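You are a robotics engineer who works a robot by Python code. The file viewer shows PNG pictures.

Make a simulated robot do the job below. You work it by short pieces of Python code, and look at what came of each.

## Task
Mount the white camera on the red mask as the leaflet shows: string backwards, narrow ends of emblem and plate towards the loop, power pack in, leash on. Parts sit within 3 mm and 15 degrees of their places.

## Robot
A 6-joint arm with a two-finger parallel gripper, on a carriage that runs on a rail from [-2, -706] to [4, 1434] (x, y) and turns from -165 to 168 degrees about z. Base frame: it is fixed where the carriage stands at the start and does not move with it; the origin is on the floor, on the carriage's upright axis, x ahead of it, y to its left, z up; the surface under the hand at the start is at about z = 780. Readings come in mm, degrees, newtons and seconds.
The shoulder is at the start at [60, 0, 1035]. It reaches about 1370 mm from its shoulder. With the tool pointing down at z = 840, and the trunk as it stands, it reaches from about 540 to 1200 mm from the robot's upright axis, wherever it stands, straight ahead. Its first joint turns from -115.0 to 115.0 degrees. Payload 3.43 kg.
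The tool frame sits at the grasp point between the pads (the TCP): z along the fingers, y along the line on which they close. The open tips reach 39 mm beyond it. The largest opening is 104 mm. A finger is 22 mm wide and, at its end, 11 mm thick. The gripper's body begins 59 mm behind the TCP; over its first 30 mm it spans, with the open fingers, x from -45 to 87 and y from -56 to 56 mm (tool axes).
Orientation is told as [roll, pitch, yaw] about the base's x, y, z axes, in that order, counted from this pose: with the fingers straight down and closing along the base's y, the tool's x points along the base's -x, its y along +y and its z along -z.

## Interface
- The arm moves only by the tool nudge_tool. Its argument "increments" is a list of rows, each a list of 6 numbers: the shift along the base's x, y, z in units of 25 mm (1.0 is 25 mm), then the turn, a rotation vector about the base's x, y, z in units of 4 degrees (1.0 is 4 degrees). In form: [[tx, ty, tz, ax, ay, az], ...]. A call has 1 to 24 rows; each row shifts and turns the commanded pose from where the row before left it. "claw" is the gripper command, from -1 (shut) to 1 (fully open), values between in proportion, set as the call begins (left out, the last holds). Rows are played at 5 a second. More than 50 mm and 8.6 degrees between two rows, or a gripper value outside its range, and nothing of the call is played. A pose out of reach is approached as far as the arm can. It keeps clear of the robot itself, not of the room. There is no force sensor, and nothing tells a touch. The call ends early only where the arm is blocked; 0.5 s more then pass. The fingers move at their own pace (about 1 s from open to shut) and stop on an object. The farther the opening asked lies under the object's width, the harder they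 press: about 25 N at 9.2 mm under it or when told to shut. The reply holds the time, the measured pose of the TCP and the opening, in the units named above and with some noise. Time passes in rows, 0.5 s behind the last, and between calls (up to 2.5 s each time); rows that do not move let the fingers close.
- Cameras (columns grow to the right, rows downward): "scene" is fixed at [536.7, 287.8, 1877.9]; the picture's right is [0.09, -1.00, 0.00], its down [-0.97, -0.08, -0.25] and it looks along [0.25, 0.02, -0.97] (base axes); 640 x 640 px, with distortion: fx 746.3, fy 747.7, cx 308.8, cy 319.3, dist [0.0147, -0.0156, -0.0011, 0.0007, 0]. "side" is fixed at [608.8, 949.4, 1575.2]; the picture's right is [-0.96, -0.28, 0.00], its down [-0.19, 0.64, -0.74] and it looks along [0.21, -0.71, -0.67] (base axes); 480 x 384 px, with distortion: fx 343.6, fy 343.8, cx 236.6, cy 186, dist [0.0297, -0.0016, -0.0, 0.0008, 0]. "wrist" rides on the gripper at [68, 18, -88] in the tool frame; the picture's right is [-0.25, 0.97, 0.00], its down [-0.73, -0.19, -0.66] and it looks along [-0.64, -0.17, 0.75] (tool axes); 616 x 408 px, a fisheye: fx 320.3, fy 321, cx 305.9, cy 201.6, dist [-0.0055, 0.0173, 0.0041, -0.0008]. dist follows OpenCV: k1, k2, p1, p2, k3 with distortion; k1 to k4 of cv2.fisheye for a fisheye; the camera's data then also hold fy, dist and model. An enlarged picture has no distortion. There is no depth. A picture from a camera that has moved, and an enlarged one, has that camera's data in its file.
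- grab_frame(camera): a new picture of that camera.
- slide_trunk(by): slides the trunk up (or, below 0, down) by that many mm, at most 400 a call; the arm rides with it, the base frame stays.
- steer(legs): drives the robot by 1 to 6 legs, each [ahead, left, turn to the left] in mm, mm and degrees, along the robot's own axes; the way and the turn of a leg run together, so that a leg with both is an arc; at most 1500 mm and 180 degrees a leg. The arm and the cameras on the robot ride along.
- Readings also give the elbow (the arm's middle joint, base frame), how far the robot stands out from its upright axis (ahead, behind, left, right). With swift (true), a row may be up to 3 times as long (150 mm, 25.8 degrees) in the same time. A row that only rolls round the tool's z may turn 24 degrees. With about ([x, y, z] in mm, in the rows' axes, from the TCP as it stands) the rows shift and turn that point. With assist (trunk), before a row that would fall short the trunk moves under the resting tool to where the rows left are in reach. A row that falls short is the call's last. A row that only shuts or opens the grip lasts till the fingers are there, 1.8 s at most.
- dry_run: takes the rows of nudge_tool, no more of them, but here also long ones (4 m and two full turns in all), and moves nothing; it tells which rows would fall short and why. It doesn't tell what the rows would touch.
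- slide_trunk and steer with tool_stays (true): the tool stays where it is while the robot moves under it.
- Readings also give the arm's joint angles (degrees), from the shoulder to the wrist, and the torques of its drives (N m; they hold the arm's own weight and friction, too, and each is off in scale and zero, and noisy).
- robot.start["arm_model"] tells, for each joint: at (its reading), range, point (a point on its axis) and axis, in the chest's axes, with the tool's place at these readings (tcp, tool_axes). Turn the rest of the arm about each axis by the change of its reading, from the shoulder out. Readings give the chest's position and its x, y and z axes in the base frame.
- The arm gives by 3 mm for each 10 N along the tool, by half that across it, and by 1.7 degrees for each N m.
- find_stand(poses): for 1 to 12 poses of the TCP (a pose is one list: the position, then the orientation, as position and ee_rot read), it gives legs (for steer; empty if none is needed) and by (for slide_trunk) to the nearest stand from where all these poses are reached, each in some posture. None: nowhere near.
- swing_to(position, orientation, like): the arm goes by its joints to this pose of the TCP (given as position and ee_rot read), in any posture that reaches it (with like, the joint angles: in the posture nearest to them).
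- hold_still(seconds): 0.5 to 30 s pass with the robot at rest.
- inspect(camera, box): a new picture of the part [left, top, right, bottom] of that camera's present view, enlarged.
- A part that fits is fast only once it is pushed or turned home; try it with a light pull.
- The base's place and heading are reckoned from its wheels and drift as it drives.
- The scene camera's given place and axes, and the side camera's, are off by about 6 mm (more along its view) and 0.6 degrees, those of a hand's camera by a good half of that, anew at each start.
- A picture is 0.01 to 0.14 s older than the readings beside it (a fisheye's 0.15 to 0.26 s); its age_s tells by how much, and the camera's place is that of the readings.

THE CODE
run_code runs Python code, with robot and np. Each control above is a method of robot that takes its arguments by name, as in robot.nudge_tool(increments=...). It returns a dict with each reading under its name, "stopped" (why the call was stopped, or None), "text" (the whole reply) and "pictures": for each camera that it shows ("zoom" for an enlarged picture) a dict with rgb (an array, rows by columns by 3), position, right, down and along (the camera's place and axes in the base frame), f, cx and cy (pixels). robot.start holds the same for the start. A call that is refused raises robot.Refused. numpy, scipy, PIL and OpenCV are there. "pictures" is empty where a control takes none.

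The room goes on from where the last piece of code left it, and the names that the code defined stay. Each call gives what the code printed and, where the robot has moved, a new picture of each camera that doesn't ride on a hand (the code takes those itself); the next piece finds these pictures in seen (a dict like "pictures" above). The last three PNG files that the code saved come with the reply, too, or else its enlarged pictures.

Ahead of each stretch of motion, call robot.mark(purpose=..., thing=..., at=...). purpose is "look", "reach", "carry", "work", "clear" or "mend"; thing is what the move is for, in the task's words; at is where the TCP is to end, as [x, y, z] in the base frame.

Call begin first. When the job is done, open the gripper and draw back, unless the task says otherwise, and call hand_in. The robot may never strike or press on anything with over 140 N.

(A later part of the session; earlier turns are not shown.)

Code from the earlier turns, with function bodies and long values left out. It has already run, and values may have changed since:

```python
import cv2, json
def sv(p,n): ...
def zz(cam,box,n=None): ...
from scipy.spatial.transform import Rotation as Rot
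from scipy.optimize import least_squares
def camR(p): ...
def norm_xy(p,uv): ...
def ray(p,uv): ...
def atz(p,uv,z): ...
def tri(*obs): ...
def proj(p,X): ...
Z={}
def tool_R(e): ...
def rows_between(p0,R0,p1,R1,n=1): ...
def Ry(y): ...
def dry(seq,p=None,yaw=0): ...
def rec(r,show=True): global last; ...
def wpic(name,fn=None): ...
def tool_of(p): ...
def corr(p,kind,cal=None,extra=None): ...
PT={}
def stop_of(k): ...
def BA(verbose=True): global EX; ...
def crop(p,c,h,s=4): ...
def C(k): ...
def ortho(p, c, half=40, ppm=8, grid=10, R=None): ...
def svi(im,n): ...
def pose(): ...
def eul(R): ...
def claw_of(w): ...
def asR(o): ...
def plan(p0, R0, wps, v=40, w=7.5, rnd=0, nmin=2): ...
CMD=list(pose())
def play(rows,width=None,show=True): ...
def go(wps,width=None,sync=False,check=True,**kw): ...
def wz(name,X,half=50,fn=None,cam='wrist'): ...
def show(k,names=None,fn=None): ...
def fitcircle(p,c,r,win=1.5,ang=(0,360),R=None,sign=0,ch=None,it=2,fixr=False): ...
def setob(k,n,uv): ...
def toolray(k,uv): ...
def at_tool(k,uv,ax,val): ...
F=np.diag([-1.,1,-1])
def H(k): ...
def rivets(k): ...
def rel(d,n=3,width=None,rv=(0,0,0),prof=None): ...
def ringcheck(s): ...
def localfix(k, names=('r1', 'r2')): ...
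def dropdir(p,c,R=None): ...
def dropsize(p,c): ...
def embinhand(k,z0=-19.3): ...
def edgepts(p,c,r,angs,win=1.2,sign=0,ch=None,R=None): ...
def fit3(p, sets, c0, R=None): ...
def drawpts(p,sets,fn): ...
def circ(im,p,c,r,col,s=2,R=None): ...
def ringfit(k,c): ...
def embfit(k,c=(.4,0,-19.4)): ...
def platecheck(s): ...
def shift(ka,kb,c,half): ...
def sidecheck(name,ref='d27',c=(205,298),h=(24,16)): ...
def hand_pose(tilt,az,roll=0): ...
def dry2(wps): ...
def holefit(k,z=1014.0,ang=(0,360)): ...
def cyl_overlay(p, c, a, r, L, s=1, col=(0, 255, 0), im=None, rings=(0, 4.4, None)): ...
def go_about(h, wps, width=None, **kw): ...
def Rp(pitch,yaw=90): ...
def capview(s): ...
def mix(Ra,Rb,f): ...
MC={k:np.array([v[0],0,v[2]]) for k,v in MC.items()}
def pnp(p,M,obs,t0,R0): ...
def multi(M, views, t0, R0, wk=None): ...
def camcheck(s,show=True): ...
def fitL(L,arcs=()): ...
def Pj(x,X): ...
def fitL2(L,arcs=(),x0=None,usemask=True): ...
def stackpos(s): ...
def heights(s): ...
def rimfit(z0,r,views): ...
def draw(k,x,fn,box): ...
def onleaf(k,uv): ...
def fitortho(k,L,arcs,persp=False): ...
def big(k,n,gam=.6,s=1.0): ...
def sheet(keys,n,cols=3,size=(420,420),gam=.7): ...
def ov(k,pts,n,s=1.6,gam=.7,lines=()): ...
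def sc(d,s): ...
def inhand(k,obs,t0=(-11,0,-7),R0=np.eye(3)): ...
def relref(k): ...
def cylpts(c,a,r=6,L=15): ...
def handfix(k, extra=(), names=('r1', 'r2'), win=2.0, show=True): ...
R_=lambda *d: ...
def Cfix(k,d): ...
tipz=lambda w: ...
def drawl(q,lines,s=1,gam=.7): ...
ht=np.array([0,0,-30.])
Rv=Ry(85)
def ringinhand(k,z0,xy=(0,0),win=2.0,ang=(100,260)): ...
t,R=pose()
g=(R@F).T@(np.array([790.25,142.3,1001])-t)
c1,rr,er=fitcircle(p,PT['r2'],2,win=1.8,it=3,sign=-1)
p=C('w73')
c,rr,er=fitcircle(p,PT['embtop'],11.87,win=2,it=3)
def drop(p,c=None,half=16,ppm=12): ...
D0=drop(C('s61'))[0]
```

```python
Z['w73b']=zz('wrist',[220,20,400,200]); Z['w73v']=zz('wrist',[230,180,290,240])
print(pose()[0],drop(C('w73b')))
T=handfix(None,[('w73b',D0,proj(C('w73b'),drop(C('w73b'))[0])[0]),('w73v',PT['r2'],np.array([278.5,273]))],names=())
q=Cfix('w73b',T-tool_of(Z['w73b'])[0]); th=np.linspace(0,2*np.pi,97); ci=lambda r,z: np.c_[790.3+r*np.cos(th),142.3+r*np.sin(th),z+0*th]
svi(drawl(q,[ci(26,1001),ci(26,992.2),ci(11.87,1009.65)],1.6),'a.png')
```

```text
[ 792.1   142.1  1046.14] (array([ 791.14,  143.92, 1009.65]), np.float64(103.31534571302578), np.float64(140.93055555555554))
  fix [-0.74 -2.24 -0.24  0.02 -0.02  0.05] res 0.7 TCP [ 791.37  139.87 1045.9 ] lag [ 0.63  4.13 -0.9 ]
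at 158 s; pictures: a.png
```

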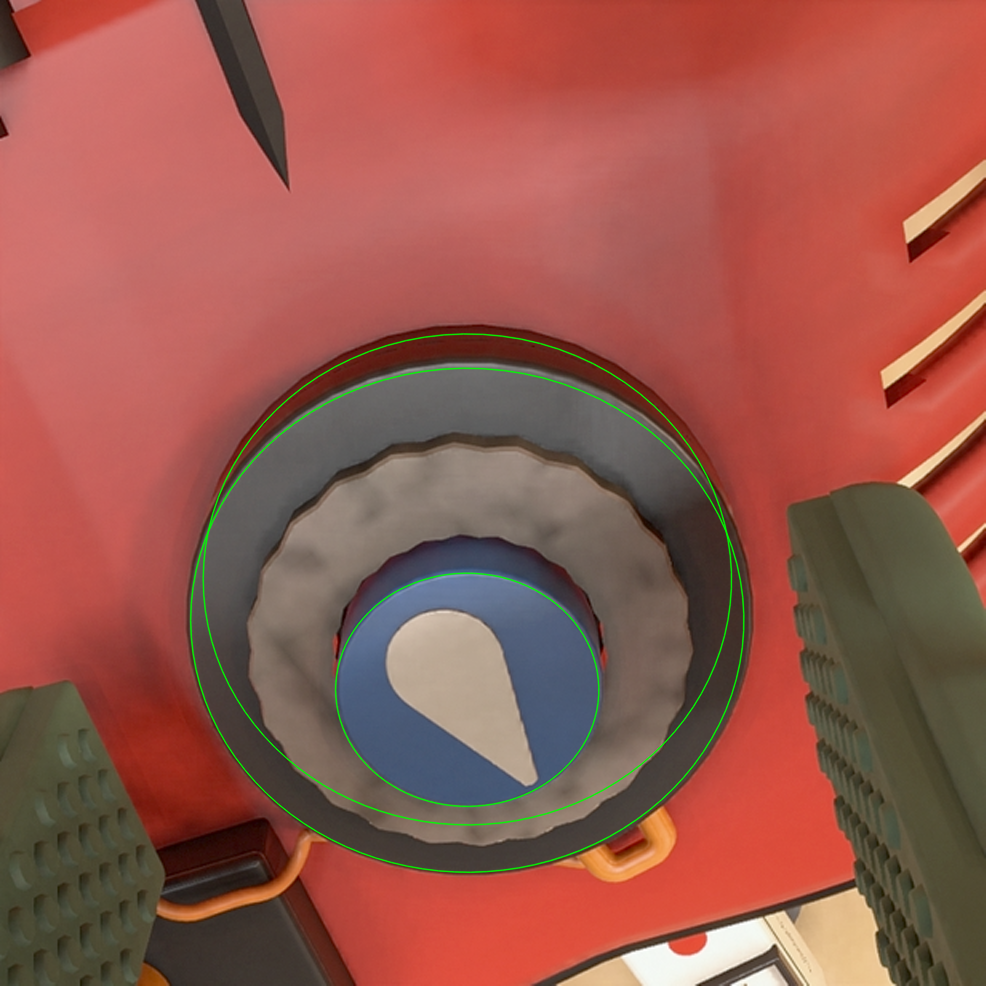

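```python
robot.mark(purpose='mend',thing='ring',at=[790.3,142.3,1026.5])
play([R_(-.6,1.2,-6),R_(-.5,.8,-8),R_(0,0,-5)])
def ringfix(s,wv=(215,185,305,275),show=True,fn='a.png'):
    Z['w'+s]=zz('wrist',[210,50,410,250]); Z['w'+s+'v']=zz('wrist',list(wv))
    k='w'+s; dd=drop(C(k)); print('drop',dd)
    return dd
dd=ringfix('74'); p=H('w74'); t,R=tool_of(Z['w74'])
def ring3(k,x0):
    # ring's outer top edge and the boss, in the hand frame
    p=H(k); c=np.array(x0,float)
    for it in range(3):
        uv=edgepts(p,c,26.2,[(-62,62)],win=1.6 if it==0 else .8); uv2=edgepts(p,c+[0,0,8.65],11.87,[(-70,70)],win=1.2 if it==0 else .6)
        def f(x):
            A=np.array([atz(p,u,x[2]) for u in uv]); B=np.array([atz(p,u,x[2]+8.65) for u in uv2])
            return np.r_[np.linalg.norm(A[:,:2]-x[:2],axis=1)-x[3],np.linalg.norm(B[:,:2]-x[:2],axis=1)-11.87,(x[3]-26.15)*10]
        s=least_squares(f,np.r_[c,26.15],loss='cauchy',f_scale=.15); c=s.x[:3]
    return c,s.x[3],np.median(np.abs(s.fun))
g=(R@F).T@(np.array([790.3,142.3,1001])+dd[0]-D0-t); print(g,ring3('w74',g))
q=Cfix('w74',D0-dd[0]); svi(drawl(q,[ci(26.15,1001),ci(11.87,1009.65)],1.6),'a.png')
```

```text
t 158.7 pos [790.5, 143.2, 1024.5] rot [0.4, 0.0, 85.2] w 60.1 stop None 
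  q [15.9, 34.6, 0.0, 107.9, 0.1, 37.8, -76.1] tq [0.62, -52.72, 0.28, -9.71, 0.28, -0.22, -0.32]
  cam-pose [ 790.75  143.98 1025.7 ] [ 0.34 -0.01 85.19] lag(cmd-is) [0.15 2.02 0.3 ] [-0.04 -0.33 -0.19]
drop (array([ 790.97,  140.32, 1009.65]), np.float64(103.1295363572947), np.float64(133.625))
[ -2.79  -0.51 -24.7 ] (array([ -2.09,  -0.61, -26.37]), np.float64(26.285679074498237), np.float64(0.03878875997101794))
at 159 s; pictures: scene, side, a.png
```

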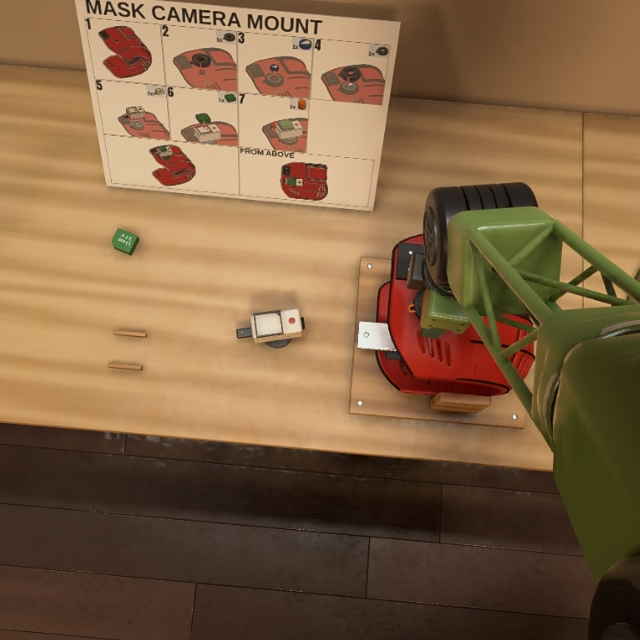

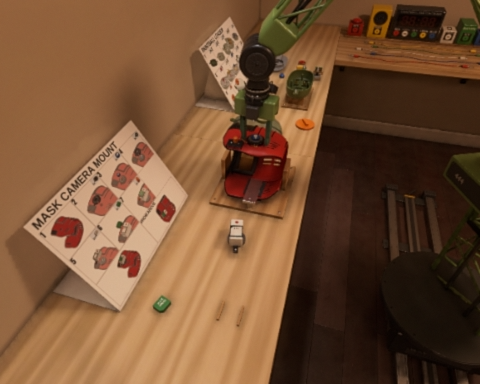

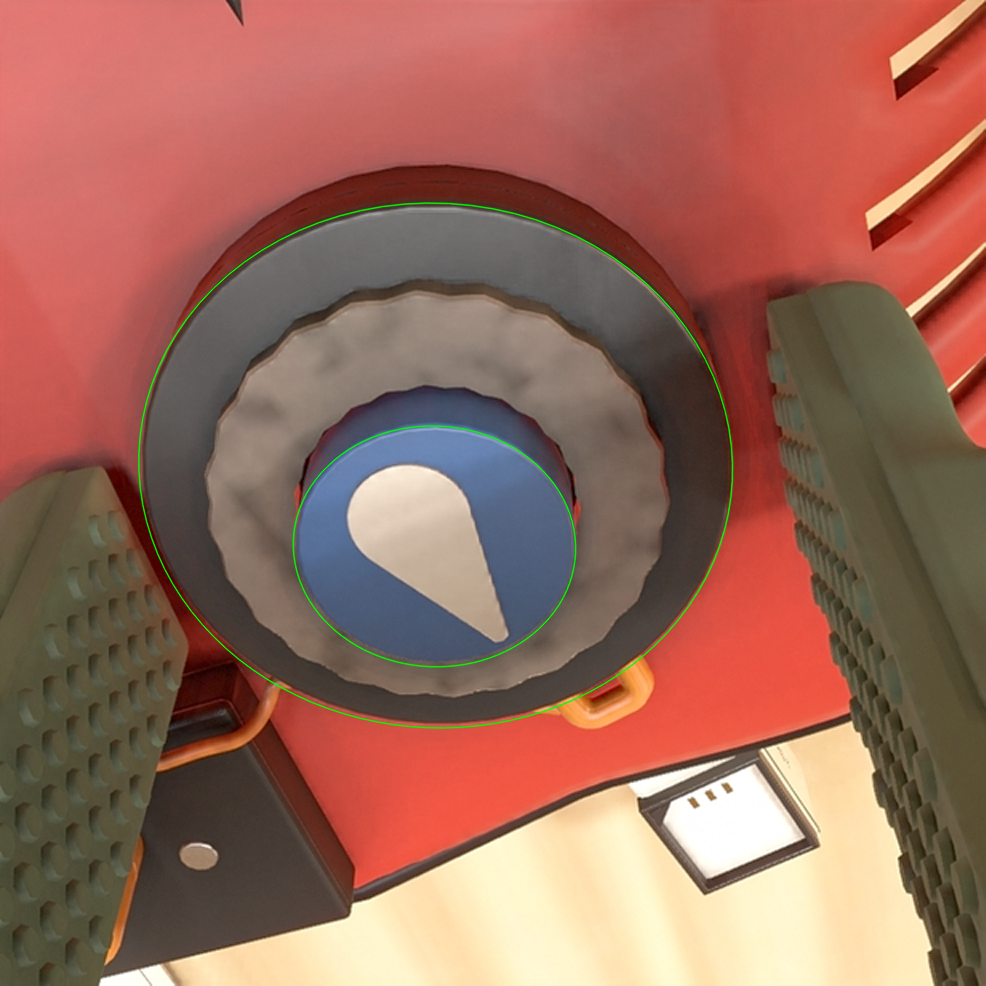

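```python
play([R_(.5,0,-.6),R_(0,0,0),R_(0,0,0)],width=0)
Z['d75_0']=zz('side',[244,134,266,152]); Z['w75']=zz('wrist',[210,50,410,250]); print(ring3('w75',[-2.1,0,-25.8]))
def zshift(k,k0='d75_0',uv=(250,250),half=30): return near(k0,k,uv,half,40)-uv
for i,dz in enumerate((1.3,1.0,1.0)):
    play([R_(0,0,dz)]); Z['d75_%d'%(i+1)]=zz('side',[244,134,266,152]); s=zshift('d75_%d'%(i+1)); print('loop shift px',s)
    if s[1]<-4: break
sheet(['d75_0','d75_%d'%(i+1)],'a.png',cols=2,size=(640,512))
```

```text
t 159.9 pos [790.1, 143.4, 1025.4] rot [0.4, 0.0, 85.3] w 52.5 stop None 
  q [15.9, 34.6, 0.0, 107.9, 0.1, 37.8, -76.3] tq [1.34, -52.3, 0.59, -10.16, 0.11, -0.09, -0.31]
  cam-pose [ 792.09  143.36 1025.18] [ 0.26 -0.14 85.18] lag(cmd-is) [-0.69  2.64  0.22] [-0.16 -0.25 -0.18]
(array([ -1.86,   0.05, -23.42]), np.float64(26.324534314180326), np.float64(0.04894162027872362))
t 160.3 pos [790.0, 143.4, 1025.4] rot [0.4, 0.0, 85.3] w 52.5 stop None 
  q [15.9, 34.6, 0.0, 108.0, 0.1, 37.7, -76.3] tq [1.52, -55.31, 0.59, -9.04, 0.19, 1.03, -0.38]
  cam-pose [ 792.09  143.38 1025.22] [ 0.2  -0.15 85.19] lag(cmd-is) [-0.69  2.62  1.48] [-0.17 -0.18 -0.19]
loop shift px [ 0.01 -0.01]
t 160.6 pos [790.1, 143.4, 1025.4] rot [0.4, 0.0, 85.3] w 52.5 stop None 
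  q [15.9, 34.6, 0.0, 107.9, 0.1, 37.8, -76.3] tq [1.65, -56.88, 0.74, -12.98, 0.19, -0.14, -0.4]
  cam-pose [ 792.13  143.36 1025.26] [ 0.3  -0.13 85.18] lag(cmd-is) [-0.73  2.64  2.44] [-0.16 -0.29 -0.18]
loop shift px [ 0.02 -0.01]
t 160.9 pos [790.1, 143.4, 1025.4] rot [0.4, 0.0, 85.3] w 52.5 stop None 
  q [15.9, 34.6, 0.0, 107.9, 0.1, 37.8, -76.3] tq [1.95, -59.48, 0.66, -13.05, 0.32, 0.03, -0.39]
  cam-pose [ 792.11  143.37 1025.27] [ 0.31 -0.14 85.18] lag(cmd-is) [-0.71  2.63  3.43] [-0.16 -0.3  -0.18]
loop shift px [ 0.01 -0.05]
at 161 s; pictures: scene, side, a.png
```

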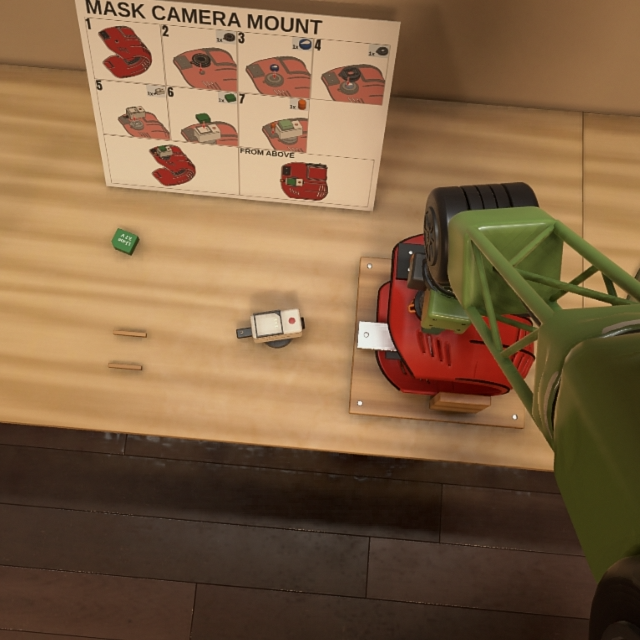

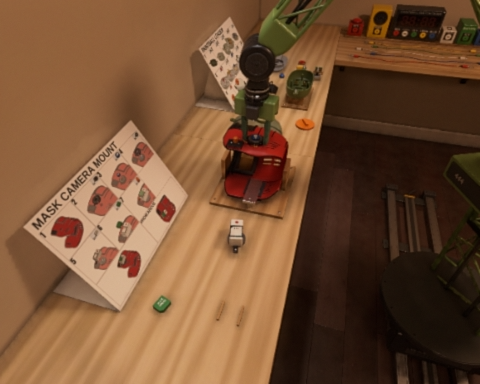

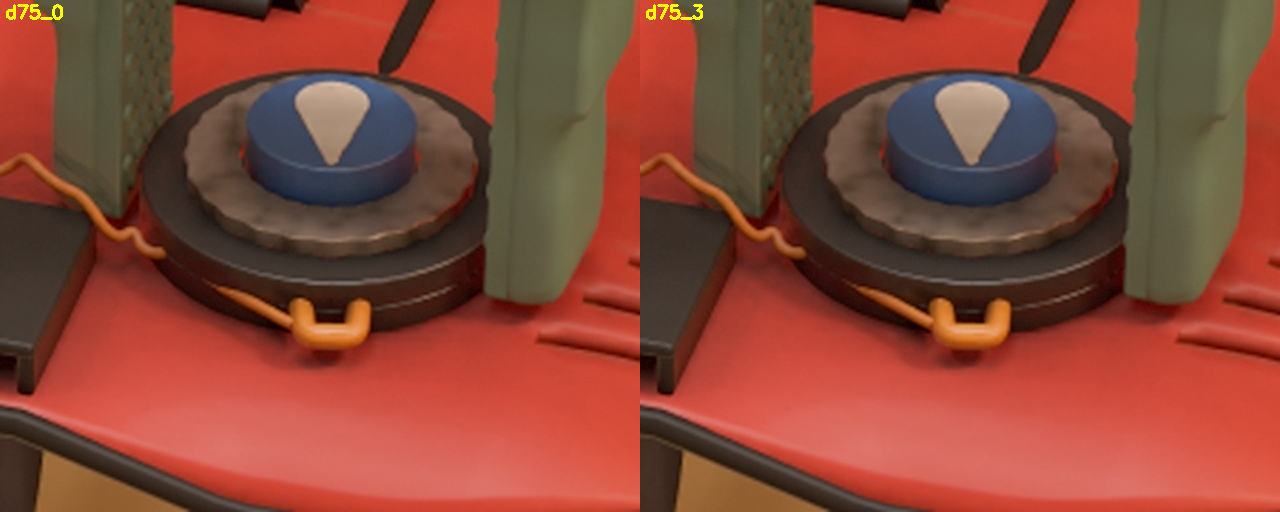

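```python
for i,dz in enumerate((1.0,1.0,1.0,1.0)):
    play([R_(0,0,dz)]); kk='d76_%d'%i; Z[kk]=zz('side',[244,134,266,152]); s=zshift(kk); print('loop shift px',s)
    if s[1]<-4 or last['position'][2]>1027.3: break
sheet(['d75_0',kk],'a.png',cols=2,size=(640,512))
```

```text
t 161.2 pos [790.0, 143.4, 1025.4] rot [0.3, 0.0, 85.3] w 52.5 stop None 
  q [15.9, 34.5, 0.0, 108.0, 0.1, 37.7, -76.3] tq [1.84, -61.7, 0.34, -12.19, 0.21, 0.73, -0.44]
  cam-pose [ 792.05  143.4  1025.22] [ 0.23 -0.16 85.18] lag(cmd-is) [-0.65  2.6   4.48] [-0.18 -0.21 -0.18]
loop shift px [ 0.02 -0.08]
t 161.8 pos [789.5, 143.1, 1030.8] rot [0.3, 0.0, 85.3] w 52.5 stop None 
  q [15.9, 34.2, 0.0, 107.9, 0.1, 38.2, -76.3] tq [1.95, -51.76, 0.23, -9.69, 0.12, -0.17, -0.24]
  cam-pose [ 789.42  143.7  1030.49] [ 0.17 -0.04 85.19] lag(cmd-is) [1.98 2.3  0.21] [-0.05 -0.16 -0.19]
loop shift px [  8.19 -21.62]
at 162 s; pictures: scene, side, a.png
```

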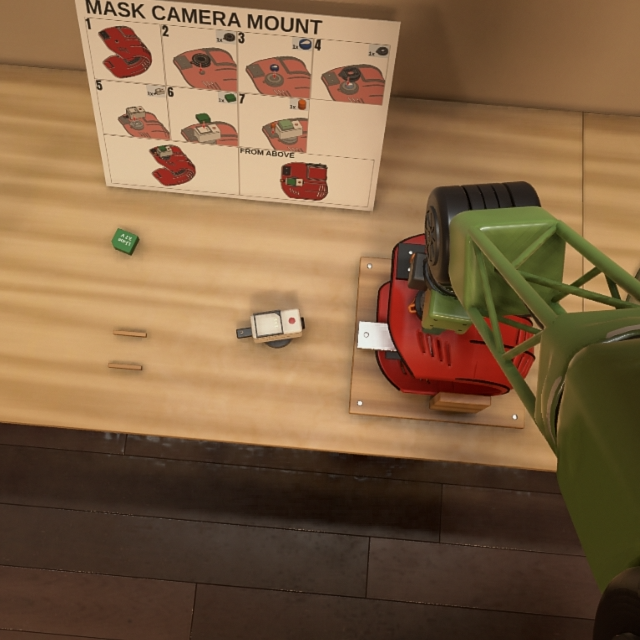

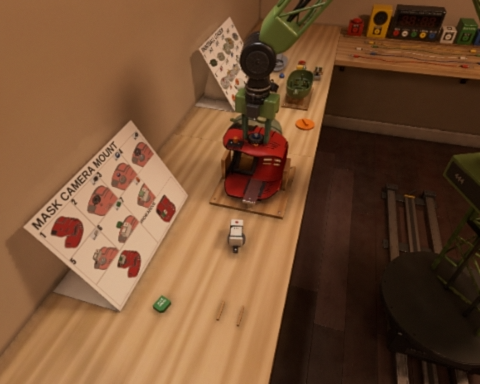

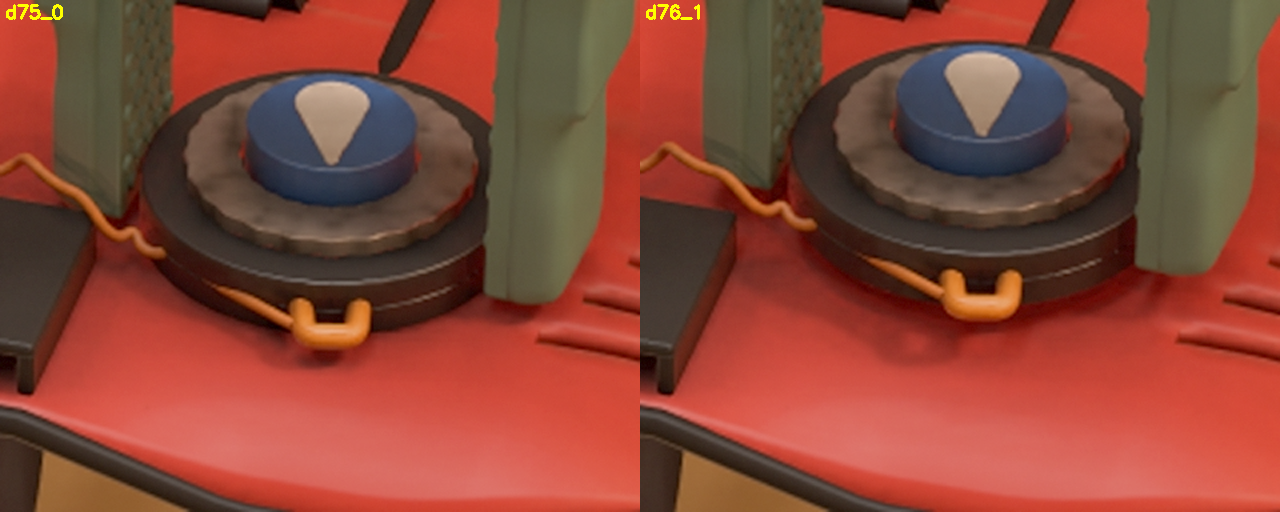

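```python
robot.mark(purpose='mend',thing='ring',at=[790.3,144.2,1030])
hr=np.array([-1.9,0.05,-25]); p0=CMD[0]+CMD[1]@F@hr
go_about(hr,[(p0+[1.2,0,0],Ry(85-13.3))],w=5)
Z['d77']=zz('side',[244,134,266,152]); Z['s77']=zz('scene',[405,280,455,330]); Z['w77']=zz('wrist',[210,50,410,250]); Z['w77v']=zz('wrist',[150,150,310,310])
print(drop(C('d77'),PT['embtop']+[0,0,5.3]),drop(C('w77'),PT['embtop']+[0,0,5.3]))
sheet(['d77','s77','w77','w77v'],'a.png',cols=2,size=(616,616))
```

```text
4 rows
t 162.9 pos [791.4, 143.1, 1029.9] rot [0.4, 0.0, 72.0] w 52.5 stop None 
  q [16.0, 34.3, 0.0, 107.6, 0.2, 38.4, -63.1] tq [2.16, -52.21, 0.65, -10.17, 0.03, -0.16, -0.54]
  cam-pose [ 790.85  144.71 1031.01] [ 0.29 -0.   71.95] lag(cmd-is) [ 2.18  1.19 -0.31] [-0.09 -0.27 -0.25]
(array([ 790.85,  140.95, 1014.95]), np.float64(91.22788397893362), np.float64(145.93055555555554)) (array([ 790.86,  143.27, 1014.95]), np.float64(89.80059870055645), np.float64(140.50694444444446))
at 163 s; pictures: scene, side, a.png
```

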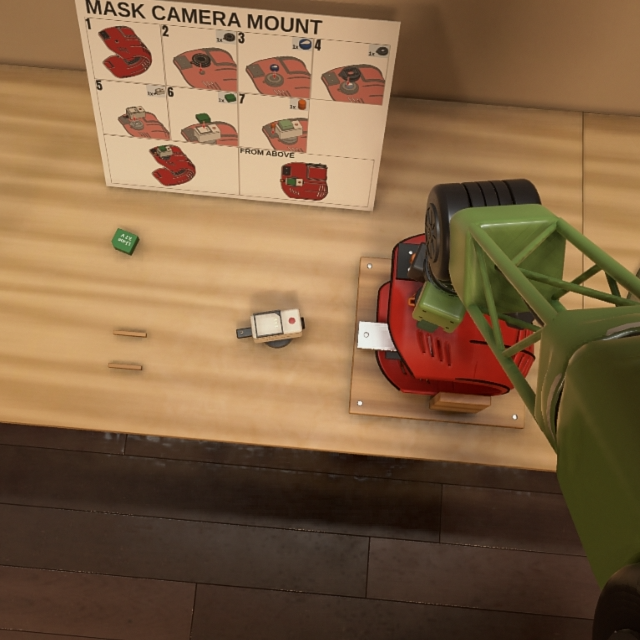

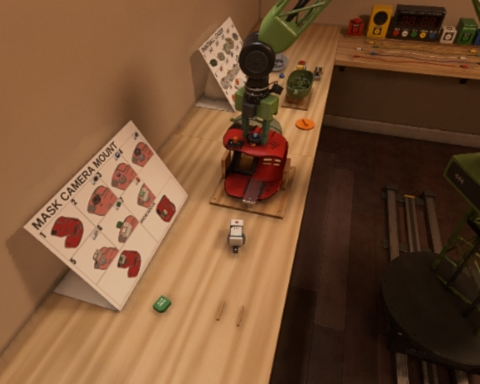

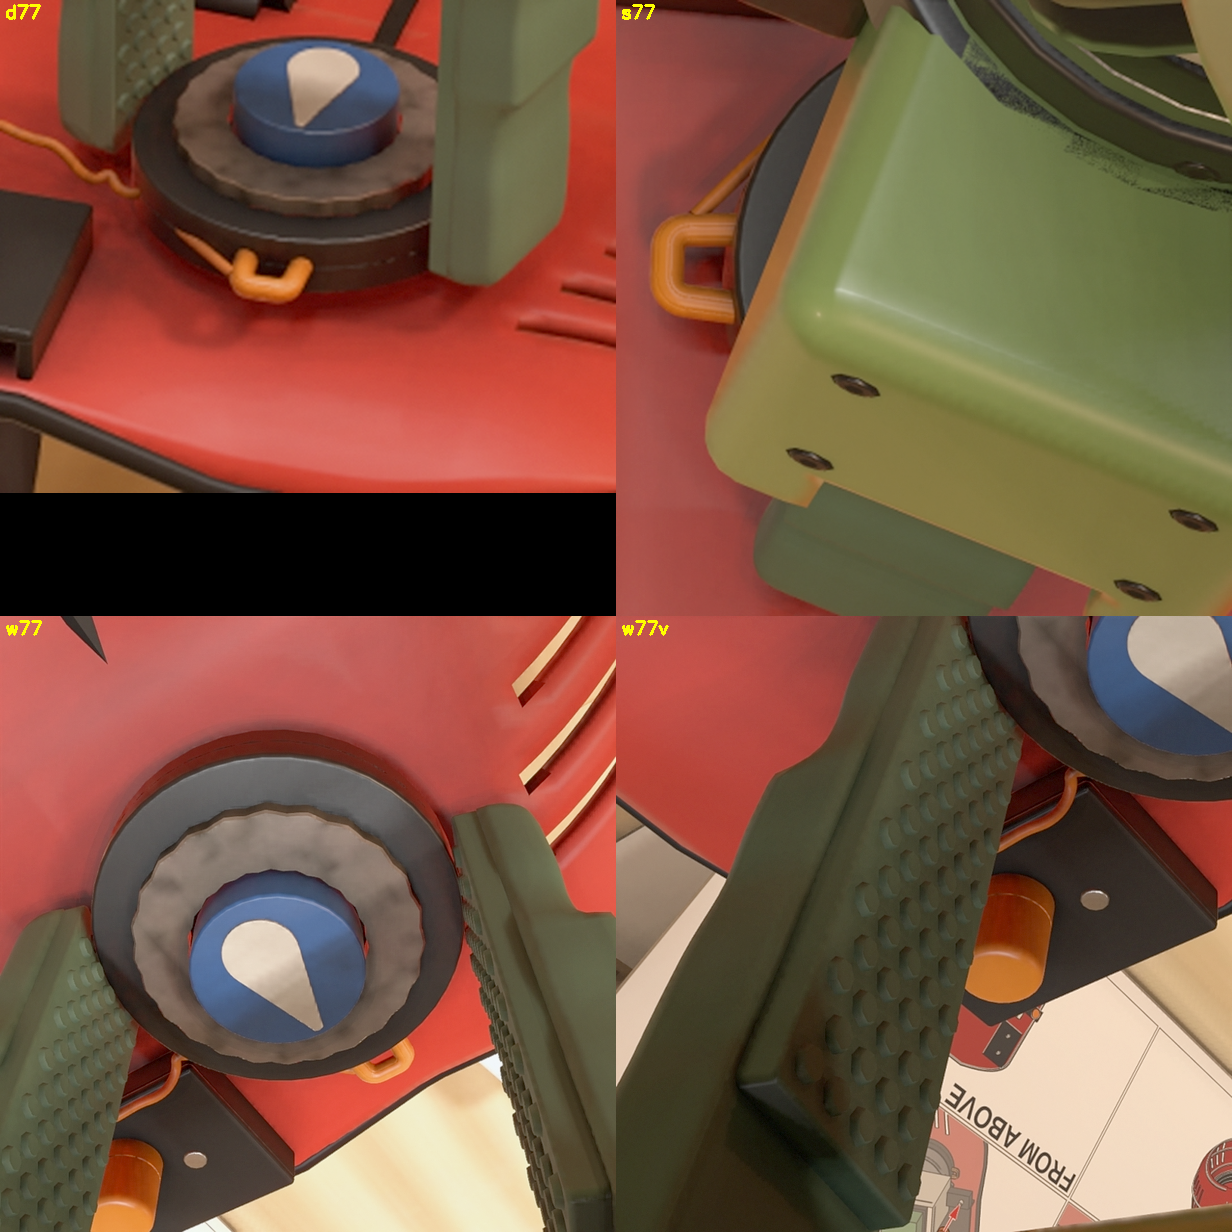

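```python
def omatch(ka,ca,kb,cb,half=7,ppm=20,rad=4,qa=None,qb=None):
    A=ortho(qa or C(ka),ca,half,ppm,0).astype(np.float32); B=ortho(qb or C(kb),cb,half+rad,ppm,0).astype(np.float32)
    m=cv2.matchTemplate(B,A,cv2.TM_CCOEFF_NORMED); _,v,_,l=cv2.minMaxLoc(m); return np.array([(rad*ppm-l[1])/ppm,(rad*ppm-l[0])/ppm]),round(v,2)
for dz in(4.3,5.3): print(dz,'scene loop',omatch('s20_mask',[789.3,171.5,997],'s77',[789.3,171.5,997+dz],half=6),'side drop',drop(C('d77'),PT['embtop']+[0,0,dz])[0]-drop(C('d19'))[0], 'side loop',omatch('d19',[789.3,171.5,997],'d77',[789.3,171.5,997+dz],half=6))
```

```text
4.3 scene loop (array([1., 0.]), 0.87) side drop [ 0.9  -1.61  4.3 ] side loop (array([ 1. , -0.9]), 0.98)
5.3 scene loop (array([0.7, 0.1]), 0.87) side drop [ 0.58 -0.16  5.3 ] side loop (array([0.7 , 0.45]), 0.98)
at 163 s; pictures: none, as the robot has not moved
```

```python
robot.mark(purpose='mend',thing='ring',at=[790.3,144.2,1025.3])
play([R_(-.55,-.1,-1.5),R_(0,0,-2.2),R_(0,0,-2.3),R_(0,0,-2.3),R_(0,0,-2)])
Z['d78']=zz('side',[244,134,266,152]); Z['s78']=zz('scene',[405,280,455,330])
print('scene loop',omatch('s20_mask',[789.3,171.5,997],'s78',[789.3,171.5,997],half=6),'side drop',drop(C('d78'))[0]-drop(C('d19'))[0],drop(C('d78'))[1], 'side loop',omatch('d19',[789.3,171.5,997],'d78',[789.3,171.5,997],half=6))
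sheet(['d78','s78'],'a.png',cols=2,size=(616,616))
```

```text
t 164.2 pos [792.1, 142.8, 1025.0] rot [0.4, 0.0, 72.0] w 52.5 stop None 
  q [16.0, 34.7, 0.0, 107.8, 0.2, 37.8, -63.1] tq [2.01, -43.61, 0.6, -6.67, 0.12, -0.31, -0.28]
  cam-pose [ 791.77  142.79 1026.02] [ 0.21 -0.07 71.98] lag(cmd-is) [ 0.71  3.01 -5.62] [-0.14 -0.17 -0.28]
scene loop (array([0.25, 0.05]), 0.88) side drop [ 0.02 -0.25  0.  ] 91.0308786414283 side loop (array([0.25, 0.4 ]), 0.98)
at 164 s; pictures: scene, side, a.png
```

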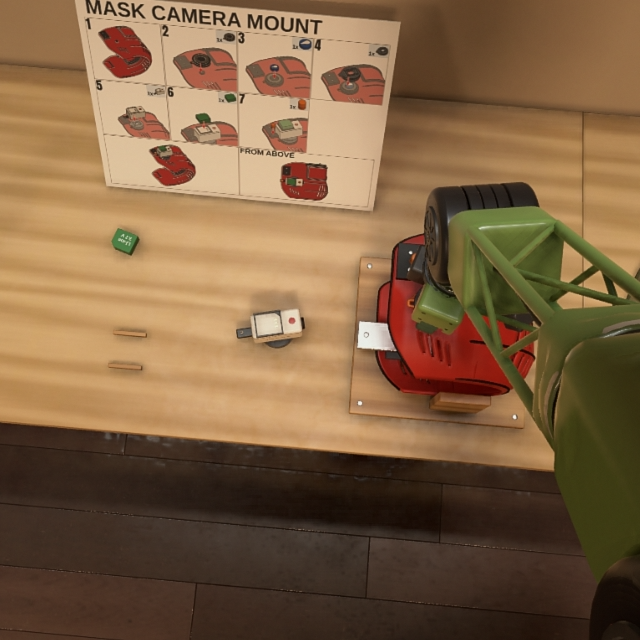

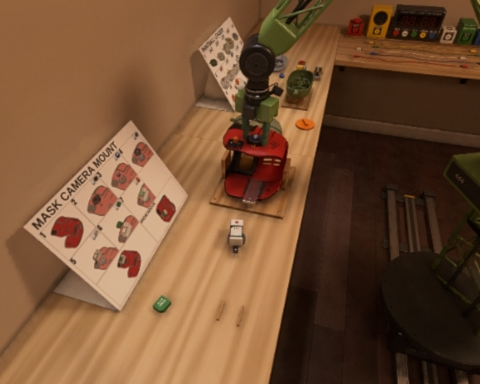

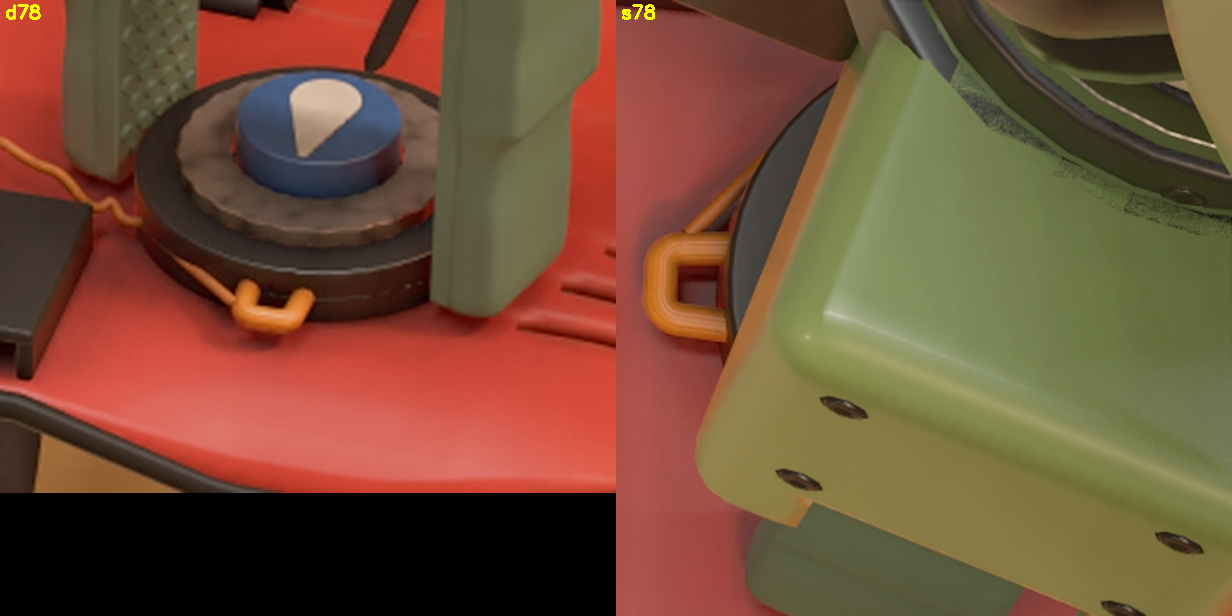

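```python
play([R_(0,0,3),R_(0,0,2.5),R_(0,0,1.4)])
Z['d79']=zz('side',[244,134,266,152]); print(near('d78','d79',(215,245),30,40)-(215,245))
```

```text
t 165.0 pos [792.1, 142.8, 1025.1] rot [0.3, 0.1, 72.0] w 52.5 stop None 
  q [16.0, 34.6, 0.0, 107.9, 0.2, 37.9, -63.1] tq [2.33, -57.63, 0.95, -12.46, 0.24, -0.05, -0.55]
  cam-pose [ 791.86  142.8  1026.08] [ 0.27 -0.06 71.98] lag(cmd-is) [0.62 3.   1.22] [-0.14 -0.24 -0.28]
[-0.02 -0.09]
at 165 s; pictures: scene, side, 718_zoom.png
```

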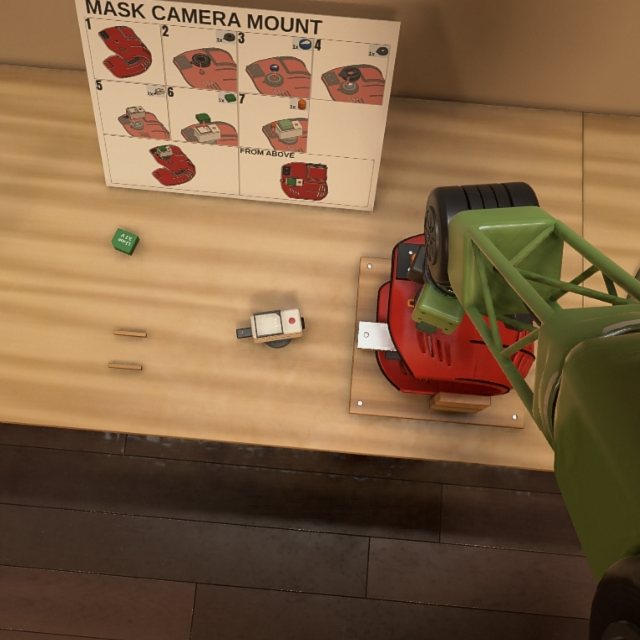

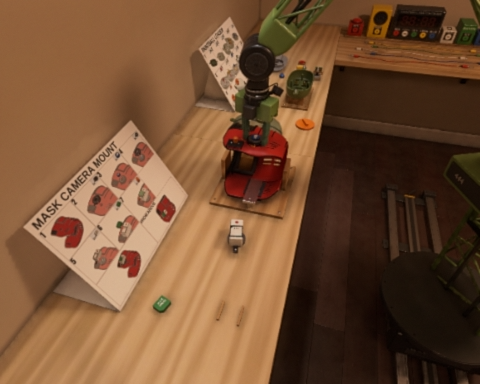

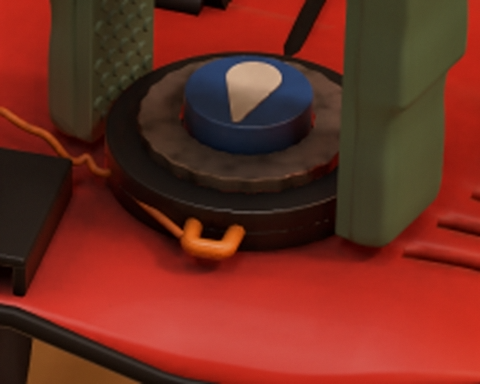

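```python
play([R_(0,0,-1.8)])
robot.mark(purpose='mend',thing='emblem',at=[790.3,144.2,1031.3])
play([R_(0,0,0),R_(0,0,0),R_(0,0,5),R_(0,0,7)],width=57)
play([R_(0,0,0),R_(0,0,-2),R_(0,0,-2.5),R_(0,0,-1)],width=30)
Z['w80']=zz('wrist',[210,50,410,250]); Z['d80']=zz('side',[244,134,266,152])
t,R=pose(); dd=drop(C('w80')); g=(R@F).T@(np.array([790.3,142.3,1001])+dd[0]-drop(C('s20_mask'))[0]-t); print(g,dd)
sheet(['w80','d80'],'a.png',cols=2,size=(616,616))
```

```text
t 165.5 pos [792.1, 142.8, 1025.1] rot [0.3, 0.1, 72.0] w 52.5 stop None 
  q [16.0, 34.6, 0.0, 107.9, 0.2, 37.8, -63.1] tq [1.53, -52.7, 0.54, -9.9, -0.01, -0.08, -0.27]
  cam-pose [ 791.81  142.8  1026.1 ] [ 0.24 -0.07 71.98] lag(cmd-is) [ 0.67  3.   -0.6 ] [-0.14 -0.21 -0.28]
t 166.9 pos [789.6, 144.4, 1036.6] rot [0.3, 0.1, 72.0] w 56.8 stop None 
  q [15.9, 33.9, 0.0, 107.4, 0.2, 39.0, -63.0] tq [1.78, -50.89, 1.26, -9.46, 0.17, -0.1, -0.27]
  cam-pose [ 790.47  145.26 1037.68] [ 0.34 -0.08 71.98] lag(cmd-is) [ 2.01  0.54 -0.18] [-0.18 -0.3  -0.28]
t 168.5 pos [791.0, 143.8, 1032.0] rot [0.5, 0.0, 72.0] w 30.0 stop None 
  q [15.9, 34.3, 0.0, 107.5, 0.2, 38.5, -63.1] tq [1.71, -52.7, 0.55, -10.88, 0.15, 0.08, -0.36]
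  cam-pose [ 792.33  141.98 1031.43] [ 0.29 -0.02 71.88] lag(cmd-is) [0.15 3.82 0.57] [-0.1  -0.27 -0.18]
[ -1.54  -0.69 -30.42] (array([ 792.15,  139.9 , 1009.65]), np.float64(89.9273307545677), np.float64(139.66666666666666))
at 169 s; pictures: scene, side, a.png
```

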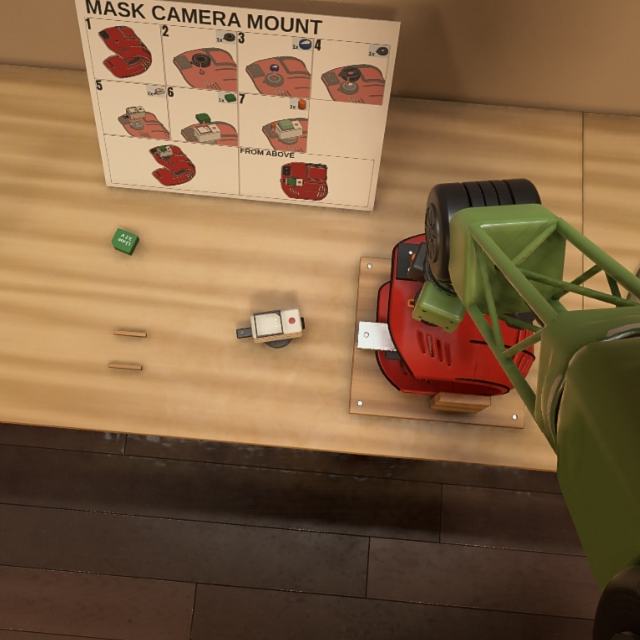

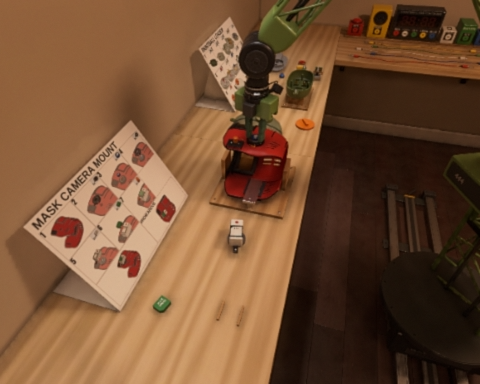

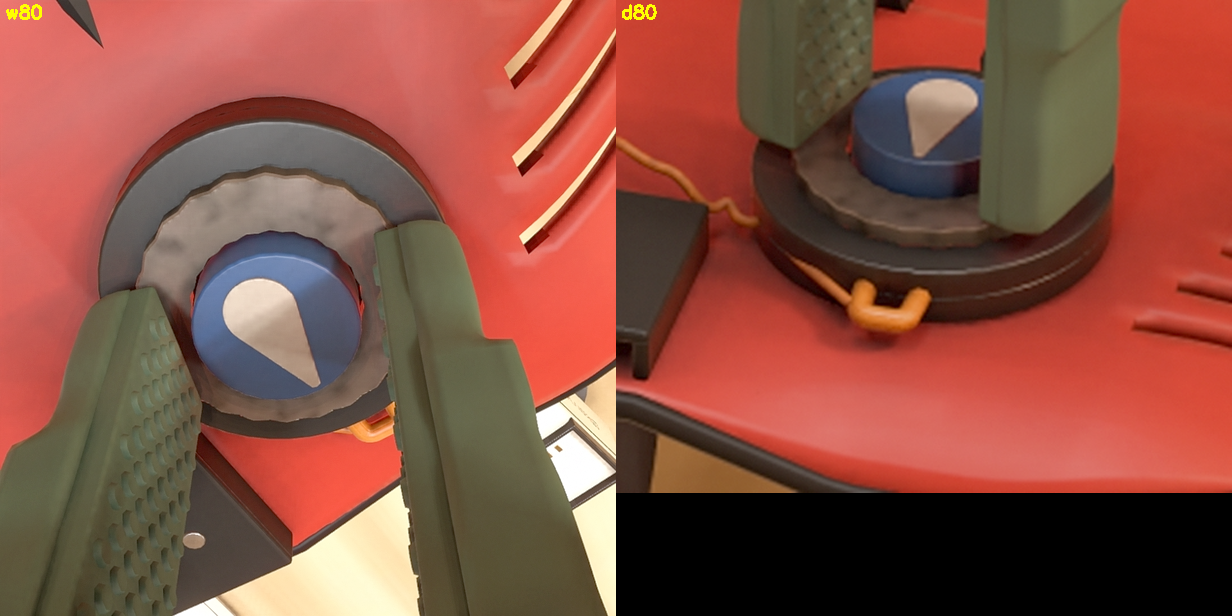

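```python
play([R_(.6,-.2,-.3),R_(0,0,0),R_(0,0,0)],width=0)
Z['d81a']=zz('side',[244,134,266,152])
play([R_(0,0,-2.5),R_(0,0,-2.5)])
Z['d81b']=zz('side',[244,134,266,152])
play([R_(0,0,3),R_(0,0,2.3),R_(0,0,1.2)])
Z['d81c']=zz('side',[244,134,266,152])
for kk in('d81a','d81b','d81c'): print(kk,near('d80',kk,(235,95),18,20)-(235,95),near('d80',kk,(215,245),30,20)-(215,245))
sheet(['d81a','d81c'],'a.png',cols=2,size=(616,616))
```

```text
t 169.7 pos [790.6, 143.8, 1031.7] rot [0.5, 0.0, 72.0] w 23.4 stop None 
  q [15.9, 34.3, 0.0, 107.6, 0.2, 38.5, -63.1] tq [2.47, -54.07, -0.01, -11.44, 0.01, -0.36, -0.38]
  cam-pose [ 791.81  142.06 1031.21] [ 0.31 -0.01 71.85] lag(cmd-is) [1.27 3.54 0.49] [-0.11 -0.3  -0.15]
t 170.3 pos [790.5, 143.8, 1031.7] rot [0.3, 0.1, 71.9] w 23.4 stop None 
  q [15.9, 34.3, 0.0, 107.6, 0.2, 38.3, -63.0] tq [1.21, -44.55, 0.14, -7.11, -0.03, -0.24, -0.36]
  cam-pose [ 791.41  143.86 1031.05] [ 0.24 -0.1  72.  ] lag(cmd-is) [ 1.66  1.74 -4.35] [-0.17 -0.19 -0.3 ]
t 171.1 pos [790.5, 143.9, 1031.7] rot [0.4, 0.1, 72.0] w 23.4 stop None 
  q [15.9, 34.3, 0.0, 107.6, 0.2, 38.5, -63.0] tq [2.26, -58.01, 0.44, -11.98, 0.13, -0.02, -0.49]
  cam-pose [ 791.43  143.85 1031.16] [ 0.35 -0.06 72.  ] lag(cmd-is) [1.65 1.75 2.04] [-0.16 -0.32 -0.3 ]
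d81a [-0.12 -0.38] [ 0.01 -0.01]
d81b [-0.05 -0.1 ] [0.01 0.04]
d81c [-0.05 -0.34] [ 0.01 -0.01]
at 171 s; pictures: scene, side, a.png
```

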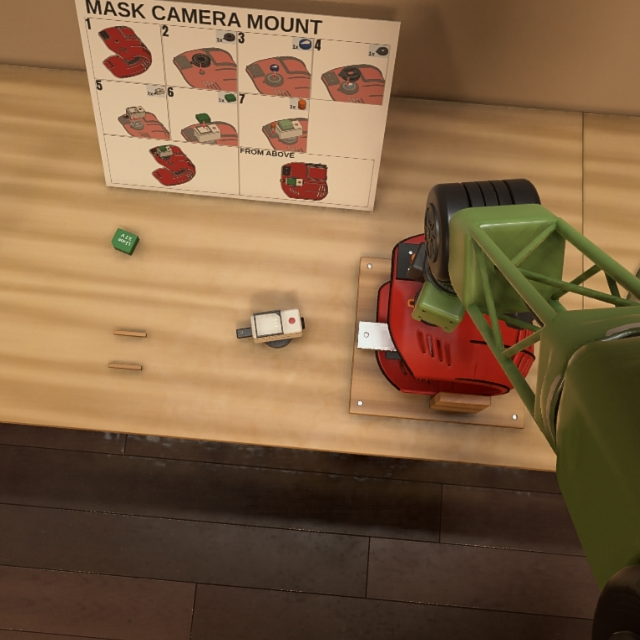

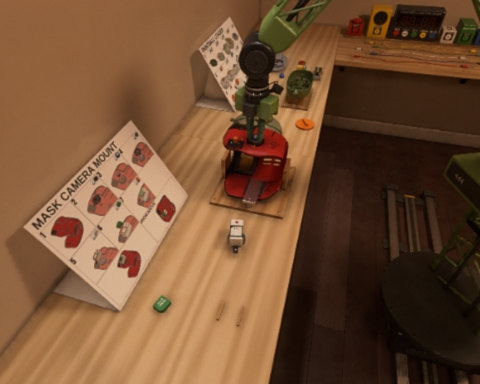

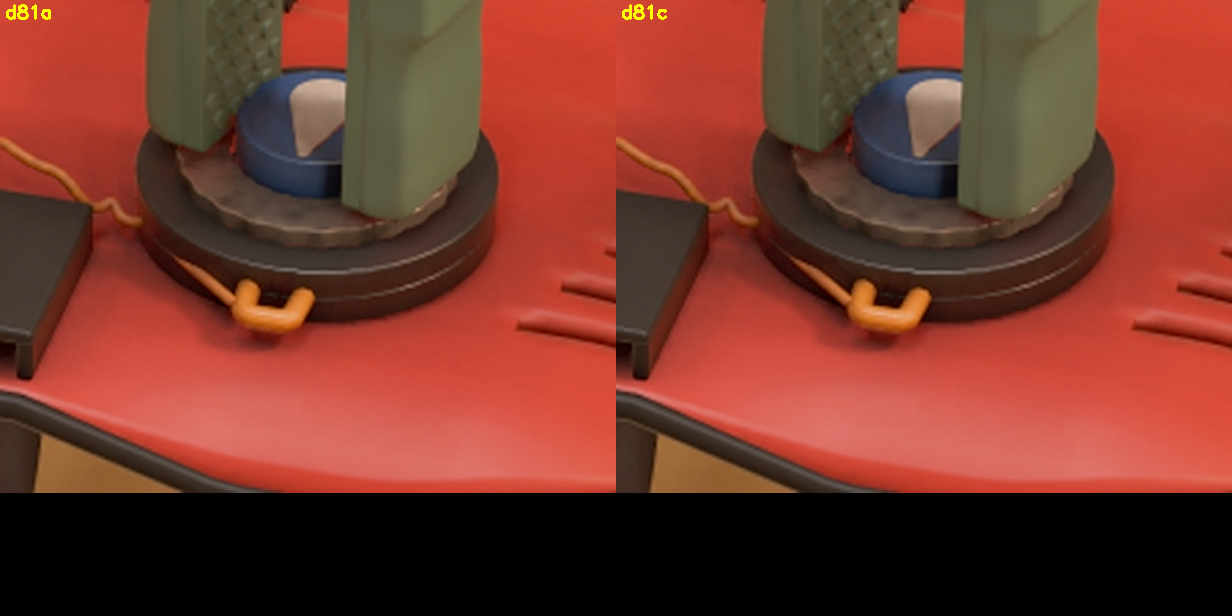

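```python
Z['s82']=zz('scene',[232,288,312,368]); Z['d82']=zz('side',[218,214,256,256])
Rk0=Rot.from_euler('z',-76.5,degrees=True).as_matrix(); tk=np.array([778.46,393.82,808.5])-Rk0@MC['pin']
ims=[ov('s82',[tk+Rk0@m for m in MC.values()],None,s=1.2),ov('d82',[tk+Rk0@m for m in MC.values()],None,s=2)]
print([i.shape for i in ims],tk+Rk0@[10.9,0,0]); svi(np.hstack([np.pad(i,((0,800-i.shape[0]),(0,0),(0,0))) for i in ims]),'a.png')
```

```text
[(768, 768, 3), (768, 960, 3)] [790.53 343.54 838.35]
at 171 s; pictures: a.png
```

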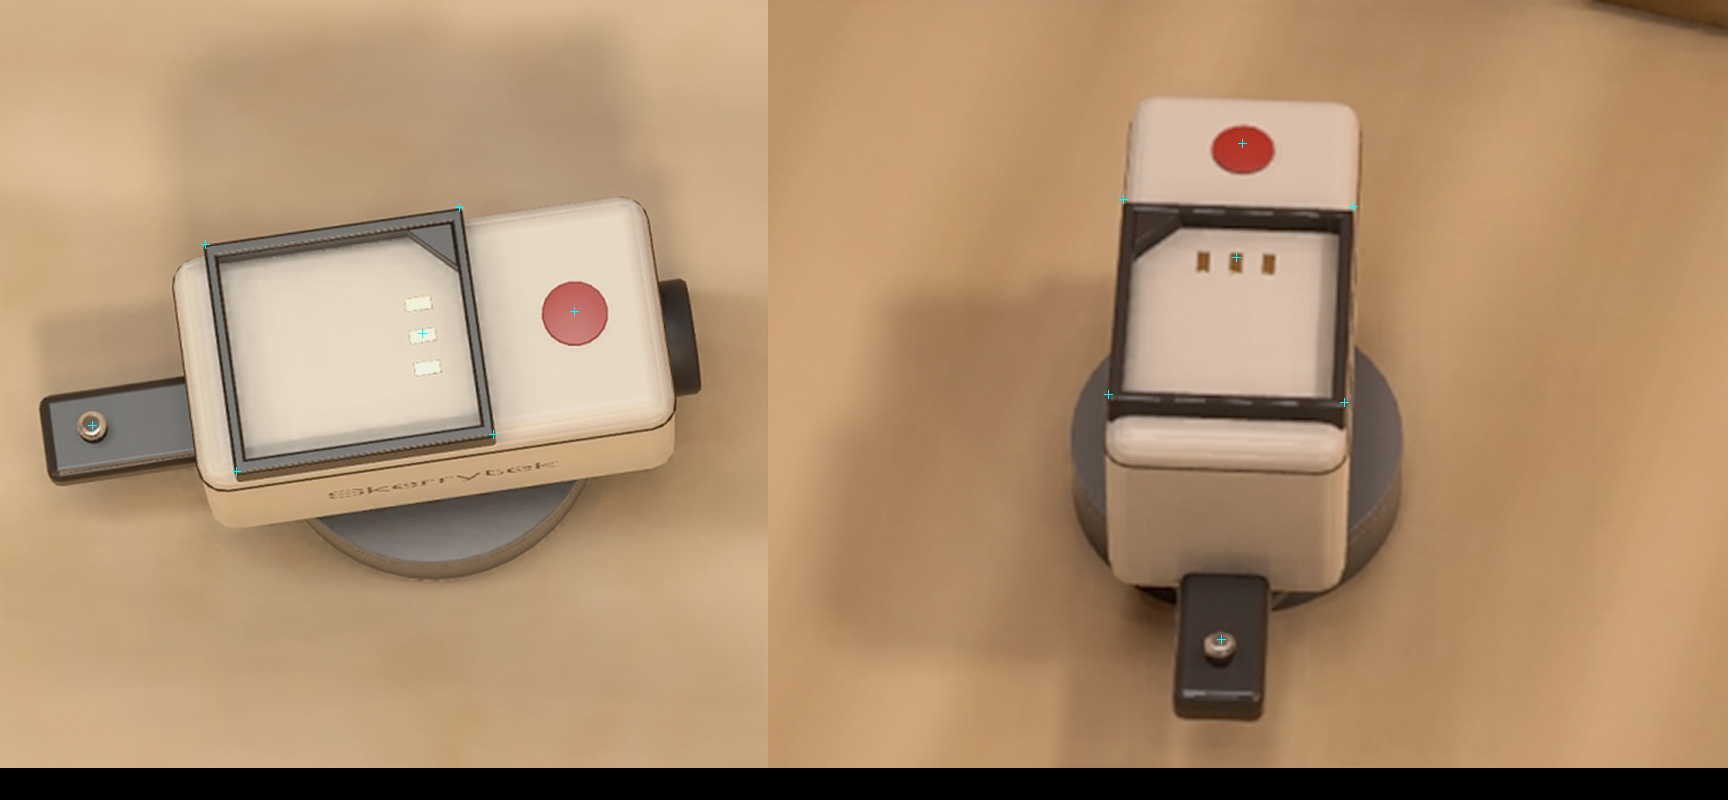

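```python
play([R_(0,0,-1.6)])
robot.mark(purpose='clear',thing='emblem',at=[790.5,144,1050])
play([R_(0,0,0),R_(0,0,0),R_(0,0,6),R_(0,0,12)],width=30)
robot.mark(purpose='reach',thing='plate with white camera',at=[790.6,343.5,815.5])
go([([792,190,1078],Ry(40)),([791.5,320,1060],Ry(-25)),([791.5,345.3,930],Ry(-72)),([791.5,345.3,870],Ry(-77)),([791.5,345.3,828],Ry(-77))],width=62,v=36,w=8,rnd=.6)
Z['w83']=zz('wrist',[180,0,440,330]); Z['d83']=zz('side',[214,220,258,260]); wpic('w83f')
sheet(['w83','d83','w83f'],'a.png',cols=3,size=(616,616))
```

```text
t 171.6 pos [790.5, 143.8, 1032.1] rot [0.4, 0.1, 72.0] w 23.4 stop None 
  q [15.9, 34.3, 0.0, 107.6, 0.2, 38.5, -63.1] tq [1.9, -52.55, 0.69, -9.78, 0.11, -0.08, -0.43]
  cam-pose [ 791.33  143.87 1031.47] [ 0.34 -0.07 72.02] lag(cmd-is) [1.75 1.73 0.13] [-0.17 -0.3  -0.32]
t 173.1 pos [792.3, 143.1, 1050.2] rot [0.4, 0.1, 72.0] w 29.9 stop None 
  q [16.0, 33.2, 0.0, 106.8, 0.2, 40.4, -63.1] tq [0.99, -53.57, 0.16, -10.77, 0.2, 0.02, -0.46]
  cam-pose [ 791.78  143.22 1050.74] [ 0.37  0.03 71.98] lag(cmd-is) [ 1.3   2.38 -1.14] [-0.09 -0.37 -0.28]
23 rows
t 178.2 pos [789.8, 344.6, 828.8] rot [0.3, 0.2, -76.6] w 62.1 stop None 
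  q [1.6, 50.5, 0.0, 104.2, 0.1, 25.1, 99.9] tq [1.48, -62.77, 0.08, -6.81, 0.19, -0.19, -0.37]
  cam-pose [789.25 344.14 828.99] [  0.24   0.03 -76.54] lag(cmd-is) [ 2.25  1.16 -0.99] [-0.08  0.23 -0.46]
at 178 s; pictures: scene, side, a.png
```

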